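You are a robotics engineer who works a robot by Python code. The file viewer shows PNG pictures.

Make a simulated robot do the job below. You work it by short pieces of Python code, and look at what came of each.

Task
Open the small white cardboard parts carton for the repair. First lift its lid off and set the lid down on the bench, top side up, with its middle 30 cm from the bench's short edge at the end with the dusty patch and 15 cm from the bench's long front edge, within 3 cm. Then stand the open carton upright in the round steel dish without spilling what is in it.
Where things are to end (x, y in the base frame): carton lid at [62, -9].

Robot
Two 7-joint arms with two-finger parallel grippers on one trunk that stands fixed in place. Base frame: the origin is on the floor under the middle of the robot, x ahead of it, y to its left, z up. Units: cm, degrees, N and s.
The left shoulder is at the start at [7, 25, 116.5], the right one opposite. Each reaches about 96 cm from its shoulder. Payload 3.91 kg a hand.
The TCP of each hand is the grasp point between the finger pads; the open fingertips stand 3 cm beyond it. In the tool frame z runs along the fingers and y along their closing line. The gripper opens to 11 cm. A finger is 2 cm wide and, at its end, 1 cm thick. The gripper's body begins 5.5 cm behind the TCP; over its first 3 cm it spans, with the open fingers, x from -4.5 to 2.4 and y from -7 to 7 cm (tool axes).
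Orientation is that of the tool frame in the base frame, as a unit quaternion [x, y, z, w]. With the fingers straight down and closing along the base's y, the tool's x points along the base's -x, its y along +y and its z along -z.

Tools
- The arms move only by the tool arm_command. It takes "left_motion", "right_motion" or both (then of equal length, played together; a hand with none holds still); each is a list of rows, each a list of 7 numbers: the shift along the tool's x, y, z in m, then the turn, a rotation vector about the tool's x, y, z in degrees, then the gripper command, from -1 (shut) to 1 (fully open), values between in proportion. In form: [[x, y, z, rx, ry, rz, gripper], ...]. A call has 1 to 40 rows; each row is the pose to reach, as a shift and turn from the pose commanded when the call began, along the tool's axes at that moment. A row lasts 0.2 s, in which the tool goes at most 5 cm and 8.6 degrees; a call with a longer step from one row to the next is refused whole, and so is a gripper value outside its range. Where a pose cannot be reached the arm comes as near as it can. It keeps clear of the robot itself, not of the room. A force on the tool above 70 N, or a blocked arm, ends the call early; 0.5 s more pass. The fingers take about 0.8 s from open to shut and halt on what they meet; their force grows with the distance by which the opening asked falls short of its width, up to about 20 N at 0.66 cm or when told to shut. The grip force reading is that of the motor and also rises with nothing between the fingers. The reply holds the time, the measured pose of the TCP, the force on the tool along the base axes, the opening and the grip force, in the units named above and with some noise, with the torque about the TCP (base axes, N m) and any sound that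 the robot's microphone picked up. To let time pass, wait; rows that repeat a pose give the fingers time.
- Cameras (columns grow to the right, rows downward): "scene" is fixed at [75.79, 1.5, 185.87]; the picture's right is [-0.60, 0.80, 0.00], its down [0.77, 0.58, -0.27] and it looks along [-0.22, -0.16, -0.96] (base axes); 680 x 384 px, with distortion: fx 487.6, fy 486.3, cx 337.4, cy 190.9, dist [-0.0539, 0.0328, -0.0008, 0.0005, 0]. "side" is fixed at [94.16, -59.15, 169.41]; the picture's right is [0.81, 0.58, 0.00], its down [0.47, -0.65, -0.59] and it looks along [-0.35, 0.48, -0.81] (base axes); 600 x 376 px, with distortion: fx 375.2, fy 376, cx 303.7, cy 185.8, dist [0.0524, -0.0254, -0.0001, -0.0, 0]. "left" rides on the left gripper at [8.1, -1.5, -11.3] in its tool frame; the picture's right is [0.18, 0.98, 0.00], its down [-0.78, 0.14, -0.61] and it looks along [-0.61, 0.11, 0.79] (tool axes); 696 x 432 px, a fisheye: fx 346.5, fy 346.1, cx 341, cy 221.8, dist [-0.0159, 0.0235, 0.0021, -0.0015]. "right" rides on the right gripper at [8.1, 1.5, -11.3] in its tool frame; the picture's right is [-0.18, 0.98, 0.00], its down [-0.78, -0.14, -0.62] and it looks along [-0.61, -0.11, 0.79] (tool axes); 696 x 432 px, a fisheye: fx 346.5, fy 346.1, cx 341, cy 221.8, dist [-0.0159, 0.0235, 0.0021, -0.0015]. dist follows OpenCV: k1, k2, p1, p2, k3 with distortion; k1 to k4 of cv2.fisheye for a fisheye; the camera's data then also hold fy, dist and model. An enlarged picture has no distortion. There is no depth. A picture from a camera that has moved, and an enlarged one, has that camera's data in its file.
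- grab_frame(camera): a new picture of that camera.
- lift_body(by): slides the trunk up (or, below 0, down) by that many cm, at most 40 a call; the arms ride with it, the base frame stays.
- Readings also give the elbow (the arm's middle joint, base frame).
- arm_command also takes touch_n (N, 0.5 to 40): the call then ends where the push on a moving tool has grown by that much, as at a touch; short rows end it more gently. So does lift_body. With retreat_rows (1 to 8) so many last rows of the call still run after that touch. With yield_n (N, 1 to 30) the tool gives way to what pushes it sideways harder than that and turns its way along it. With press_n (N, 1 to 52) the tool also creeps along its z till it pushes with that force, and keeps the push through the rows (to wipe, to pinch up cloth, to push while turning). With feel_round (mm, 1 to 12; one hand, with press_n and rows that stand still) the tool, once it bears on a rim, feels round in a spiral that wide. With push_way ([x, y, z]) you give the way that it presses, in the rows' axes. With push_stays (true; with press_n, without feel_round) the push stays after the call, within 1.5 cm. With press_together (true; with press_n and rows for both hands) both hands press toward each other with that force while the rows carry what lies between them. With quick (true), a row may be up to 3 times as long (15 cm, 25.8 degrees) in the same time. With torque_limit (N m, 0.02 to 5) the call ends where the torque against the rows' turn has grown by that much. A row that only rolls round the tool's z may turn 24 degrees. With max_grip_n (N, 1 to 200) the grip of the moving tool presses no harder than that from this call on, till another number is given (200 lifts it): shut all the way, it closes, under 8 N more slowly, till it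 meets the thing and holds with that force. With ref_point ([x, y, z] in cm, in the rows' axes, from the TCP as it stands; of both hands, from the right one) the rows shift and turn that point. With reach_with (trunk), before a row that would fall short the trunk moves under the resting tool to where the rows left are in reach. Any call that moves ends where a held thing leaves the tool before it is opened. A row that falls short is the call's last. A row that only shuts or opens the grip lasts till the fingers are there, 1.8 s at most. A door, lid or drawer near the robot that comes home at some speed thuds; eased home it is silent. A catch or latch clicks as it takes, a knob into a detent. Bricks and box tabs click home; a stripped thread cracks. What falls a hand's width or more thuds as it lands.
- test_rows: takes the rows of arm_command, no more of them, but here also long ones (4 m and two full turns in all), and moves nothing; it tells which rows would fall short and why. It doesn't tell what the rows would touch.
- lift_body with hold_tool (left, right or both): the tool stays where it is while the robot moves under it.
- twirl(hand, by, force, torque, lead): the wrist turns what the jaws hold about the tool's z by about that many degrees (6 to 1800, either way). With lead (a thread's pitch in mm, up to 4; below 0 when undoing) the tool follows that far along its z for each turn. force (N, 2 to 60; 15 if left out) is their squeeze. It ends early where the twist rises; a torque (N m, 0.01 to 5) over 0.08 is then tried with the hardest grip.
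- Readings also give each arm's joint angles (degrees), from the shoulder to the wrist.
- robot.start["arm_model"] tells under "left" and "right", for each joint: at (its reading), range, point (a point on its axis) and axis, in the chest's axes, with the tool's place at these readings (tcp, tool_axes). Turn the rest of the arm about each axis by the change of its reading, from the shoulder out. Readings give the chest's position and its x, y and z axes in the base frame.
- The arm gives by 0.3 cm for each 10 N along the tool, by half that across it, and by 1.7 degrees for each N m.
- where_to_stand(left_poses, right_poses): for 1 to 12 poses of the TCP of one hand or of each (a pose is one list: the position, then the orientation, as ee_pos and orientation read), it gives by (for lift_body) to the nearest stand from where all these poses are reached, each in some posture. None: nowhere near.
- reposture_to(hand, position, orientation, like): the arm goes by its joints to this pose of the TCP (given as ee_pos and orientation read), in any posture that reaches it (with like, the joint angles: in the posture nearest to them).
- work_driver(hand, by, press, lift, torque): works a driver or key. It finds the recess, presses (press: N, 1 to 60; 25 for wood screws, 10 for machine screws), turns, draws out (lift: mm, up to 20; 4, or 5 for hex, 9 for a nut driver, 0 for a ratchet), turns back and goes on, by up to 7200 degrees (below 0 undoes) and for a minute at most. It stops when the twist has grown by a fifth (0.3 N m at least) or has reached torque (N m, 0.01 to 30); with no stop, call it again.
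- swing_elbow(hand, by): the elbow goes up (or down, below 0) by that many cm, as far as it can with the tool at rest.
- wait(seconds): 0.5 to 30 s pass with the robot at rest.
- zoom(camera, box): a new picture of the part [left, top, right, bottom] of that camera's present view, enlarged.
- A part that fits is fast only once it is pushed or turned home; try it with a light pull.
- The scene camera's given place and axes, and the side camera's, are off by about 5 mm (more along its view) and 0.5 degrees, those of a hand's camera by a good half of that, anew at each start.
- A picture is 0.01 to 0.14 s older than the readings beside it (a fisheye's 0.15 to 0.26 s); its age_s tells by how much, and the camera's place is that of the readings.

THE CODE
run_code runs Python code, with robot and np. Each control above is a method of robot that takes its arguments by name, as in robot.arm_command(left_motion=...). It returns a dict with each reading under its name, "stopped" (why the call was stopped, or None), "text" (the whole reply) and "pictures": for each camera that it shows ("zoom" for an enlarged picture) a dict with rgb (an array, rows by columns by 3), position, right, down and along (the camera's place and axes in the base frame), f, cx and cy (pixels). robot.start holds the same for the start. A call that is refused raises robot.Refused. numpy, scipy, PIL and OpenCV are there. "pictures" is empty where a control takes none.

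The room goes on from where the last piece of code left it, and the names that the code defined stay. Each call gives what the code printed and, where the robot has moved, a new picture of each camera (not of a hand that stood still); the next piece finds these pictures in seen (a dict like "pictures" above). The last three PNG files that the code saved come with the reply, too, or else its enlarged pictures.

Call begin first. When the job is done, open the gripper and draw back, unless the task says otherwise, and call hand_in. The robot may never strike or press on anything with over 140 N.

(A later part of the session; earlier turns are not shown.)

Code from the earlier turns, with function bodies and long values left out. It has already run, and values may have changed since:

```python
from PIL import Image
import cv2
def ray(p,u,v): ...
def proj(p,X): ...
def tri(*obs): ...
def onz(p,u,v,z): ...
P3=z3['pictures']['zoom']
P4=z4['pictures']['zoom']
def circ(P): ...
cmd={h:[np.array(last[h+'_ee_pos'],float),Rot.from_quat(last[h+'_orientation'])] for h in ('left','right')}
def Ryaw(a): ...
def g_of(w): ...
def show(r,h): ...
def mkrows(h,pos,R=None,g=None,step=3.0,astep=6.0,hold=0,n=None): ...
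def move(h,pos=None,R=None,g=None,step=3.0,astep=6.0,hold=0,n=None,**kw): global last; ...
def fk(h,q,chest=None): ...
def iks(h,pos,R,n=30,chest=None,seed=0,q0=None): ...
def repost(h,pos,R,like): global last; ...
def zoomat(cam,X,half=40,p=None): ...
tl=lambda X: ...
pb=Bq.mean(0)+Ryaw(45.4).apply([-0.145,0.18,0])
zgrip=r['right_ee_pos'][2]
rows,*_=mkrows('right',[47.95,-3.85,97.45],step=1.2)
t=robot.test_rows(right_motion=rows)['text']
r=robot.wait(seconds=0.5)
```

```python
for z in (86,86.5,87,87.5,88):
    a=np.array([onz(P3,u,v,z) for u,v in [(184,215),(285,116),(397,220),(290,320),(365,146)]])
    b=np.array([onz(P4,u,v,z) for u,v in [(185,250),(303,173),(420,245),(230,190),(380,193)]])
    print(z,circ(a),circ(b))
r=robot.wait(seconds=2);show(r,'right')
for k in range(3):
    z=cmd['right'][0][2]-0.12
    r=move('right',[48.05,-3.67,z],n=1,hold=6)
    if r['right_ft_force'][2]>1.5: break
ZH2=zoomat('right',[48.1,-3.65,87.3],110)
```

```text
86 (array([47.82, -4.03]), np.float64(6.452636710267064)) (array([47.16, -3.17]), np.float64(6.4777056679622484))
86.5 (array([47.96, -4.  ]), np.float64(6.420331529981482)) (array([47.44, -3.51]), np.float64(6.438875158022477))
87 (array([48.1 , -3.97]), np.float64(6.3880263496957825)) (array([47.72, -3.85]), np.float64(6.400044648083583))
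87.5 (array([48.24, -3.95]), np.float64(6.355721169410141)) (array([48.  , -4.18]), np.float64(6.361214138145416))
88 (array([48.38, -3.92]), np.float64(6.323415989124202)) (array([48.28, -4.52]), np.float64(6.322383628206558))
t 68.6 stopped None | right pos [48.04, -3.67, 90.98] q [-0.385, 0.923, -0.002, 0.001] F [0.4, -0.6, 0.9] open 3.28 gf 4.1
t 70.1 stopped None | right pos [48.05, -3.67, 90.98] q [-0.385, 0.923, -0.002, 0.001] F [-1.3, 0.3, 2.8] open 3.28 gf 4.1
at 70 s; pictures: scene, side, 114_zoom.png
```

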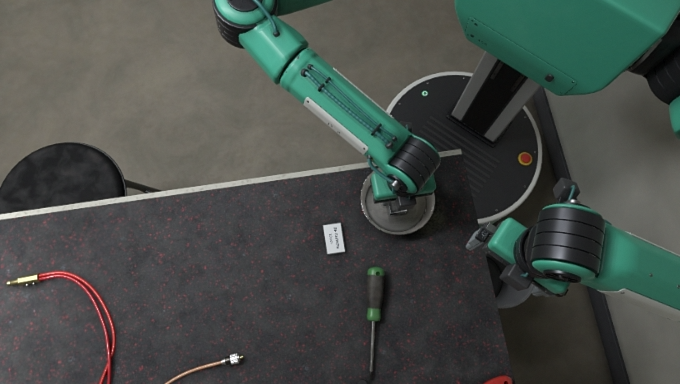

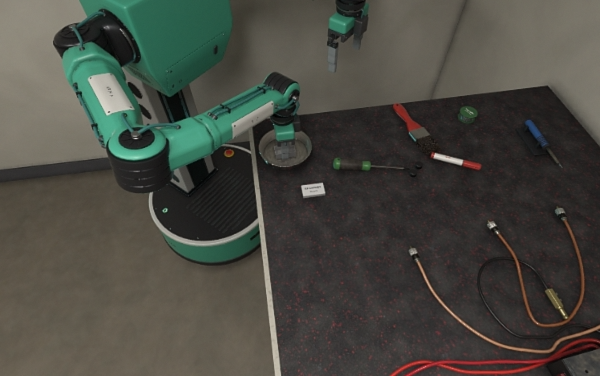

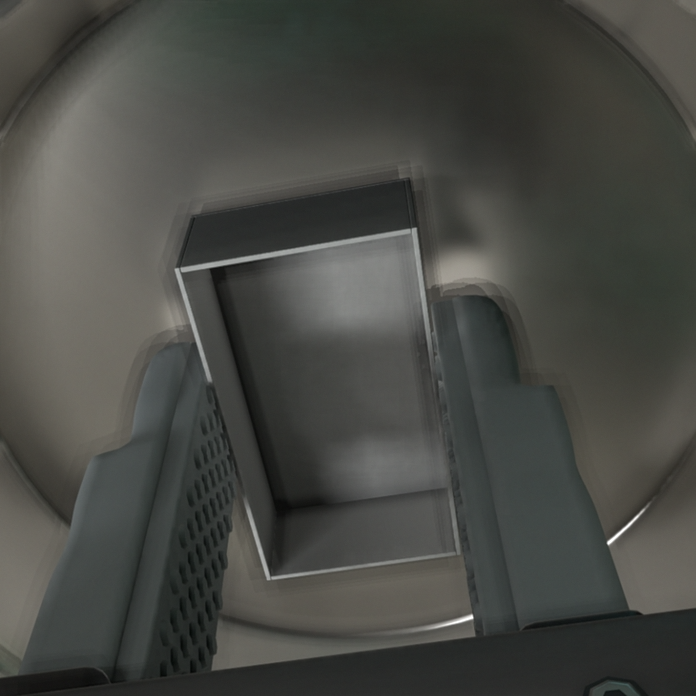

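```python
r=move('right',[48.05,-3.67,90.96],n=1,hold=2)
r=move('right',g=g_of(5.2),hold=5)
r=move('right',[48.05,-3.67,94],step=0.5)
r=move('right',[48.05,-3.67,102],step=1.5,hold=1)
ZH=zoomat('right',[48.1,-3.65,88],120)
r=move('right',[50,-32,110],g=1.0,step=3,hold=2)
r=robot.wait(seconds=2);print(r['text'])
ZT=zoomat('scene',[55,-6,88],85)
ZS=zoomat('side',[54,-7,88],65)
```

```text
t 70.8 stopped None | right pos [48.05, -3.68, 90.98] q [-0.385, 0.923, -0.002, 0.001] F [0.1, -0.4, 1.8] open 3.28 gf 3.8
t 72.4 stopped None | right pos [48.03, -3.62, 90.93] q [-0.385, 0.923, -0.003, 0.0] F [0.7, 0.8, 1.0] open 5.19 gf 0.1
t 74.4 stopped None | right pos [47.94, -3.77, 93.95] q [-0.385, 0.923, -0.003, 0.0] F [-0.7, -0.5, -0.1] open 5.19 gf 0.0
t 76.2 stopped None | right pos [48.18, -3.74, 101.71] q [-0.385, 0.923, -0.002, 0.0] F [0.1, 0.4, 0.4] open 5.19 gf 0.1
t 78.8 stopped None | right pos [49.76, -31.84, 109.78] q [-0.383, 0.924, -0.002, 0.003] F [0.1, 0.5, 0.2] open 11.0 gf 0.1
time_s: 80.8
left_ee_pos: [52.93, 17.31, 111.7]
left_orientation: [-0.001, 1.0, 0.0, -0.002]
left_ft_force: [-0.2, 0.5, 0.2]
left_mean force: [0.01, 0.05, -0.01]
left_wrist_torque: [0.01, 0.01, 0.05]
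left_opening: 11.01
left_grasp_force: 0.1
left_joint angles: [93.3, 39.7, -69.6, 107.5, -80.5, 110.5, -110.0]
left_elbow: [39.06, 49.07, 117.74]
right_ee_pos: [49.74, -31.84, 109.77]
right_orientation: [-0.383, 0.924, -0.002, 0.003]
right_ft_force: [-0.8, -0.4, 0.1]
right_mean force: [-0.05, 0.1, 0.19]
right_wrist_torque: [-0.01, 0.01, -0.04]
right_opening: 11.0
right_grasp_force: 0.1
right_joint angles: [108.5, 62.7, -90.1, 114.6, 104.2, -100.9, 8.2]
right_elbow: [25.92, -59.47, 121.31]
trunk travel left (down, up): [-58.5, 35.5]
chest position: [0.51, 0.1, 115.0]
chest axes: [[1.0, 0.0, -0.0037], [0.0, 1.0, 0.0005], [0.0037, -0.0005, 1.0]]
at 81 s; pictures: scene, right, side, 121_zoom.png, 125_zoom.png, 127_zoom.png
```

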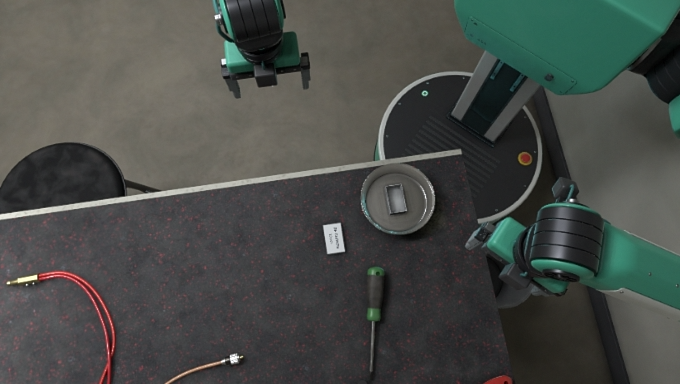

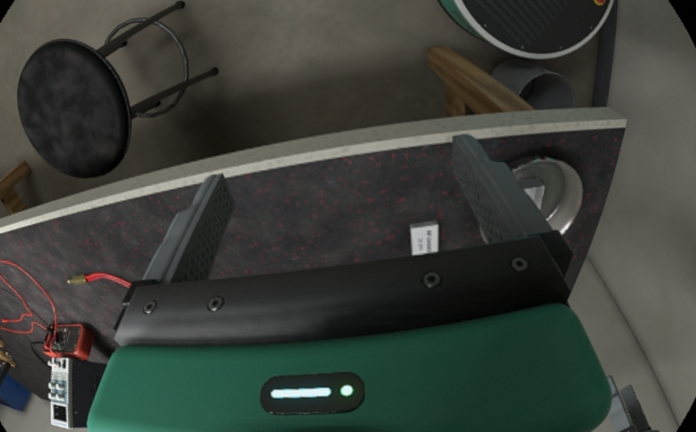

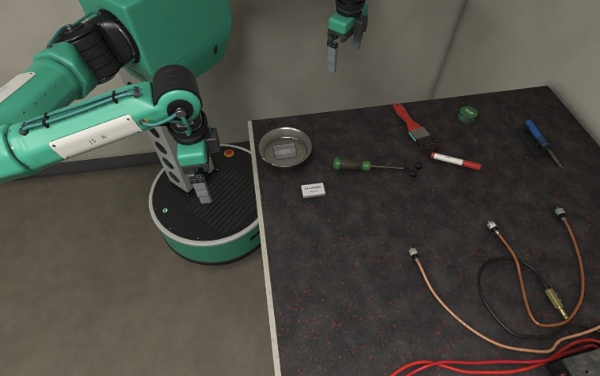

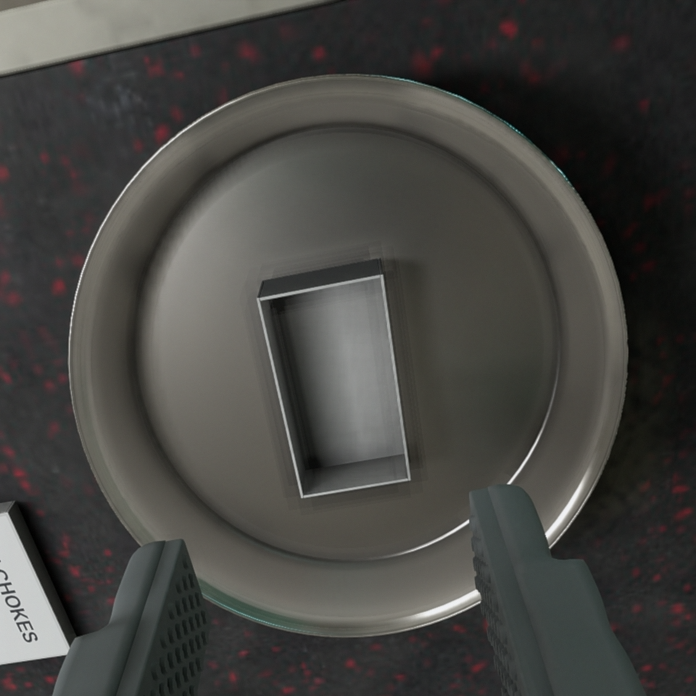

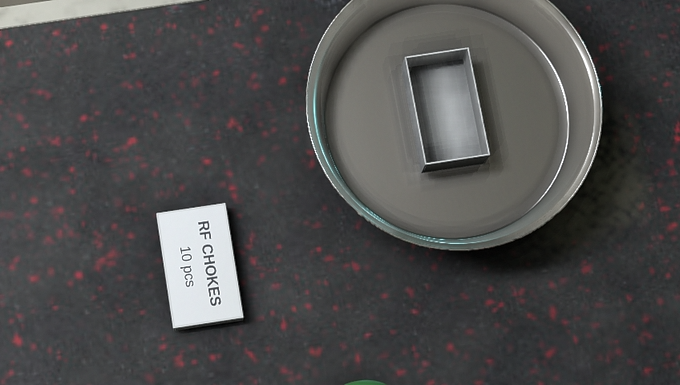

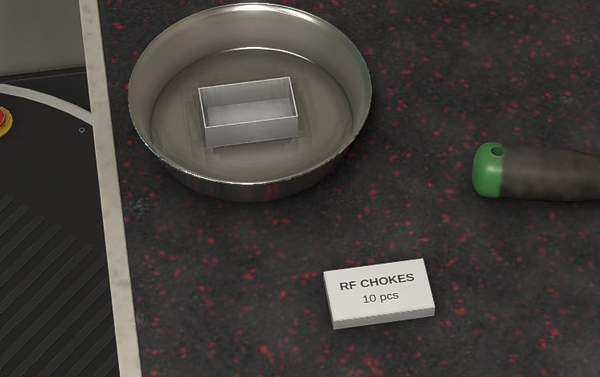

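```python
Lc=np.mean([tri((ZT,*a),(ZS,*b))[0] for a,b in [((225,203),(323,271)),((243,317),(423,258)),((173,328),(435,307)),((156,213),(332,320))]],0)
c0=np.array([29.55,0.5]);e1=np.array([100.87,-70.13])-c0;e1/=np.linalg.norm(e1);e2=np.array([-e1[1],e1[0]])
print('lid',Lc,'from short edge',(Lc[:2]-c0)@e1,'from front edge',(Lc[:2]-c0)@e2)
print('carton rim',[tri((ZT,*a),(ZS,*b))[0] for a,b in [((468,48),(198,88)),((489,154),(290,77)),((425,165),(298,117)),((405,57),(206,127))]])
```

```text
lid [61.92 -9.79 87.22] from short edge 30.2405573666972 from front edge 15.466925452650743
carton rim [array([44.94, -5.24, 89.57]), array([48.94, -1.14, 89.52]), array([51.31, -3.43, 89.43]), array([47.37, -7.53, 89.69])]
at 81 s; pictures: none, as the robot has not moved
```

Request:
hand_in()

```text
Handed in.
```

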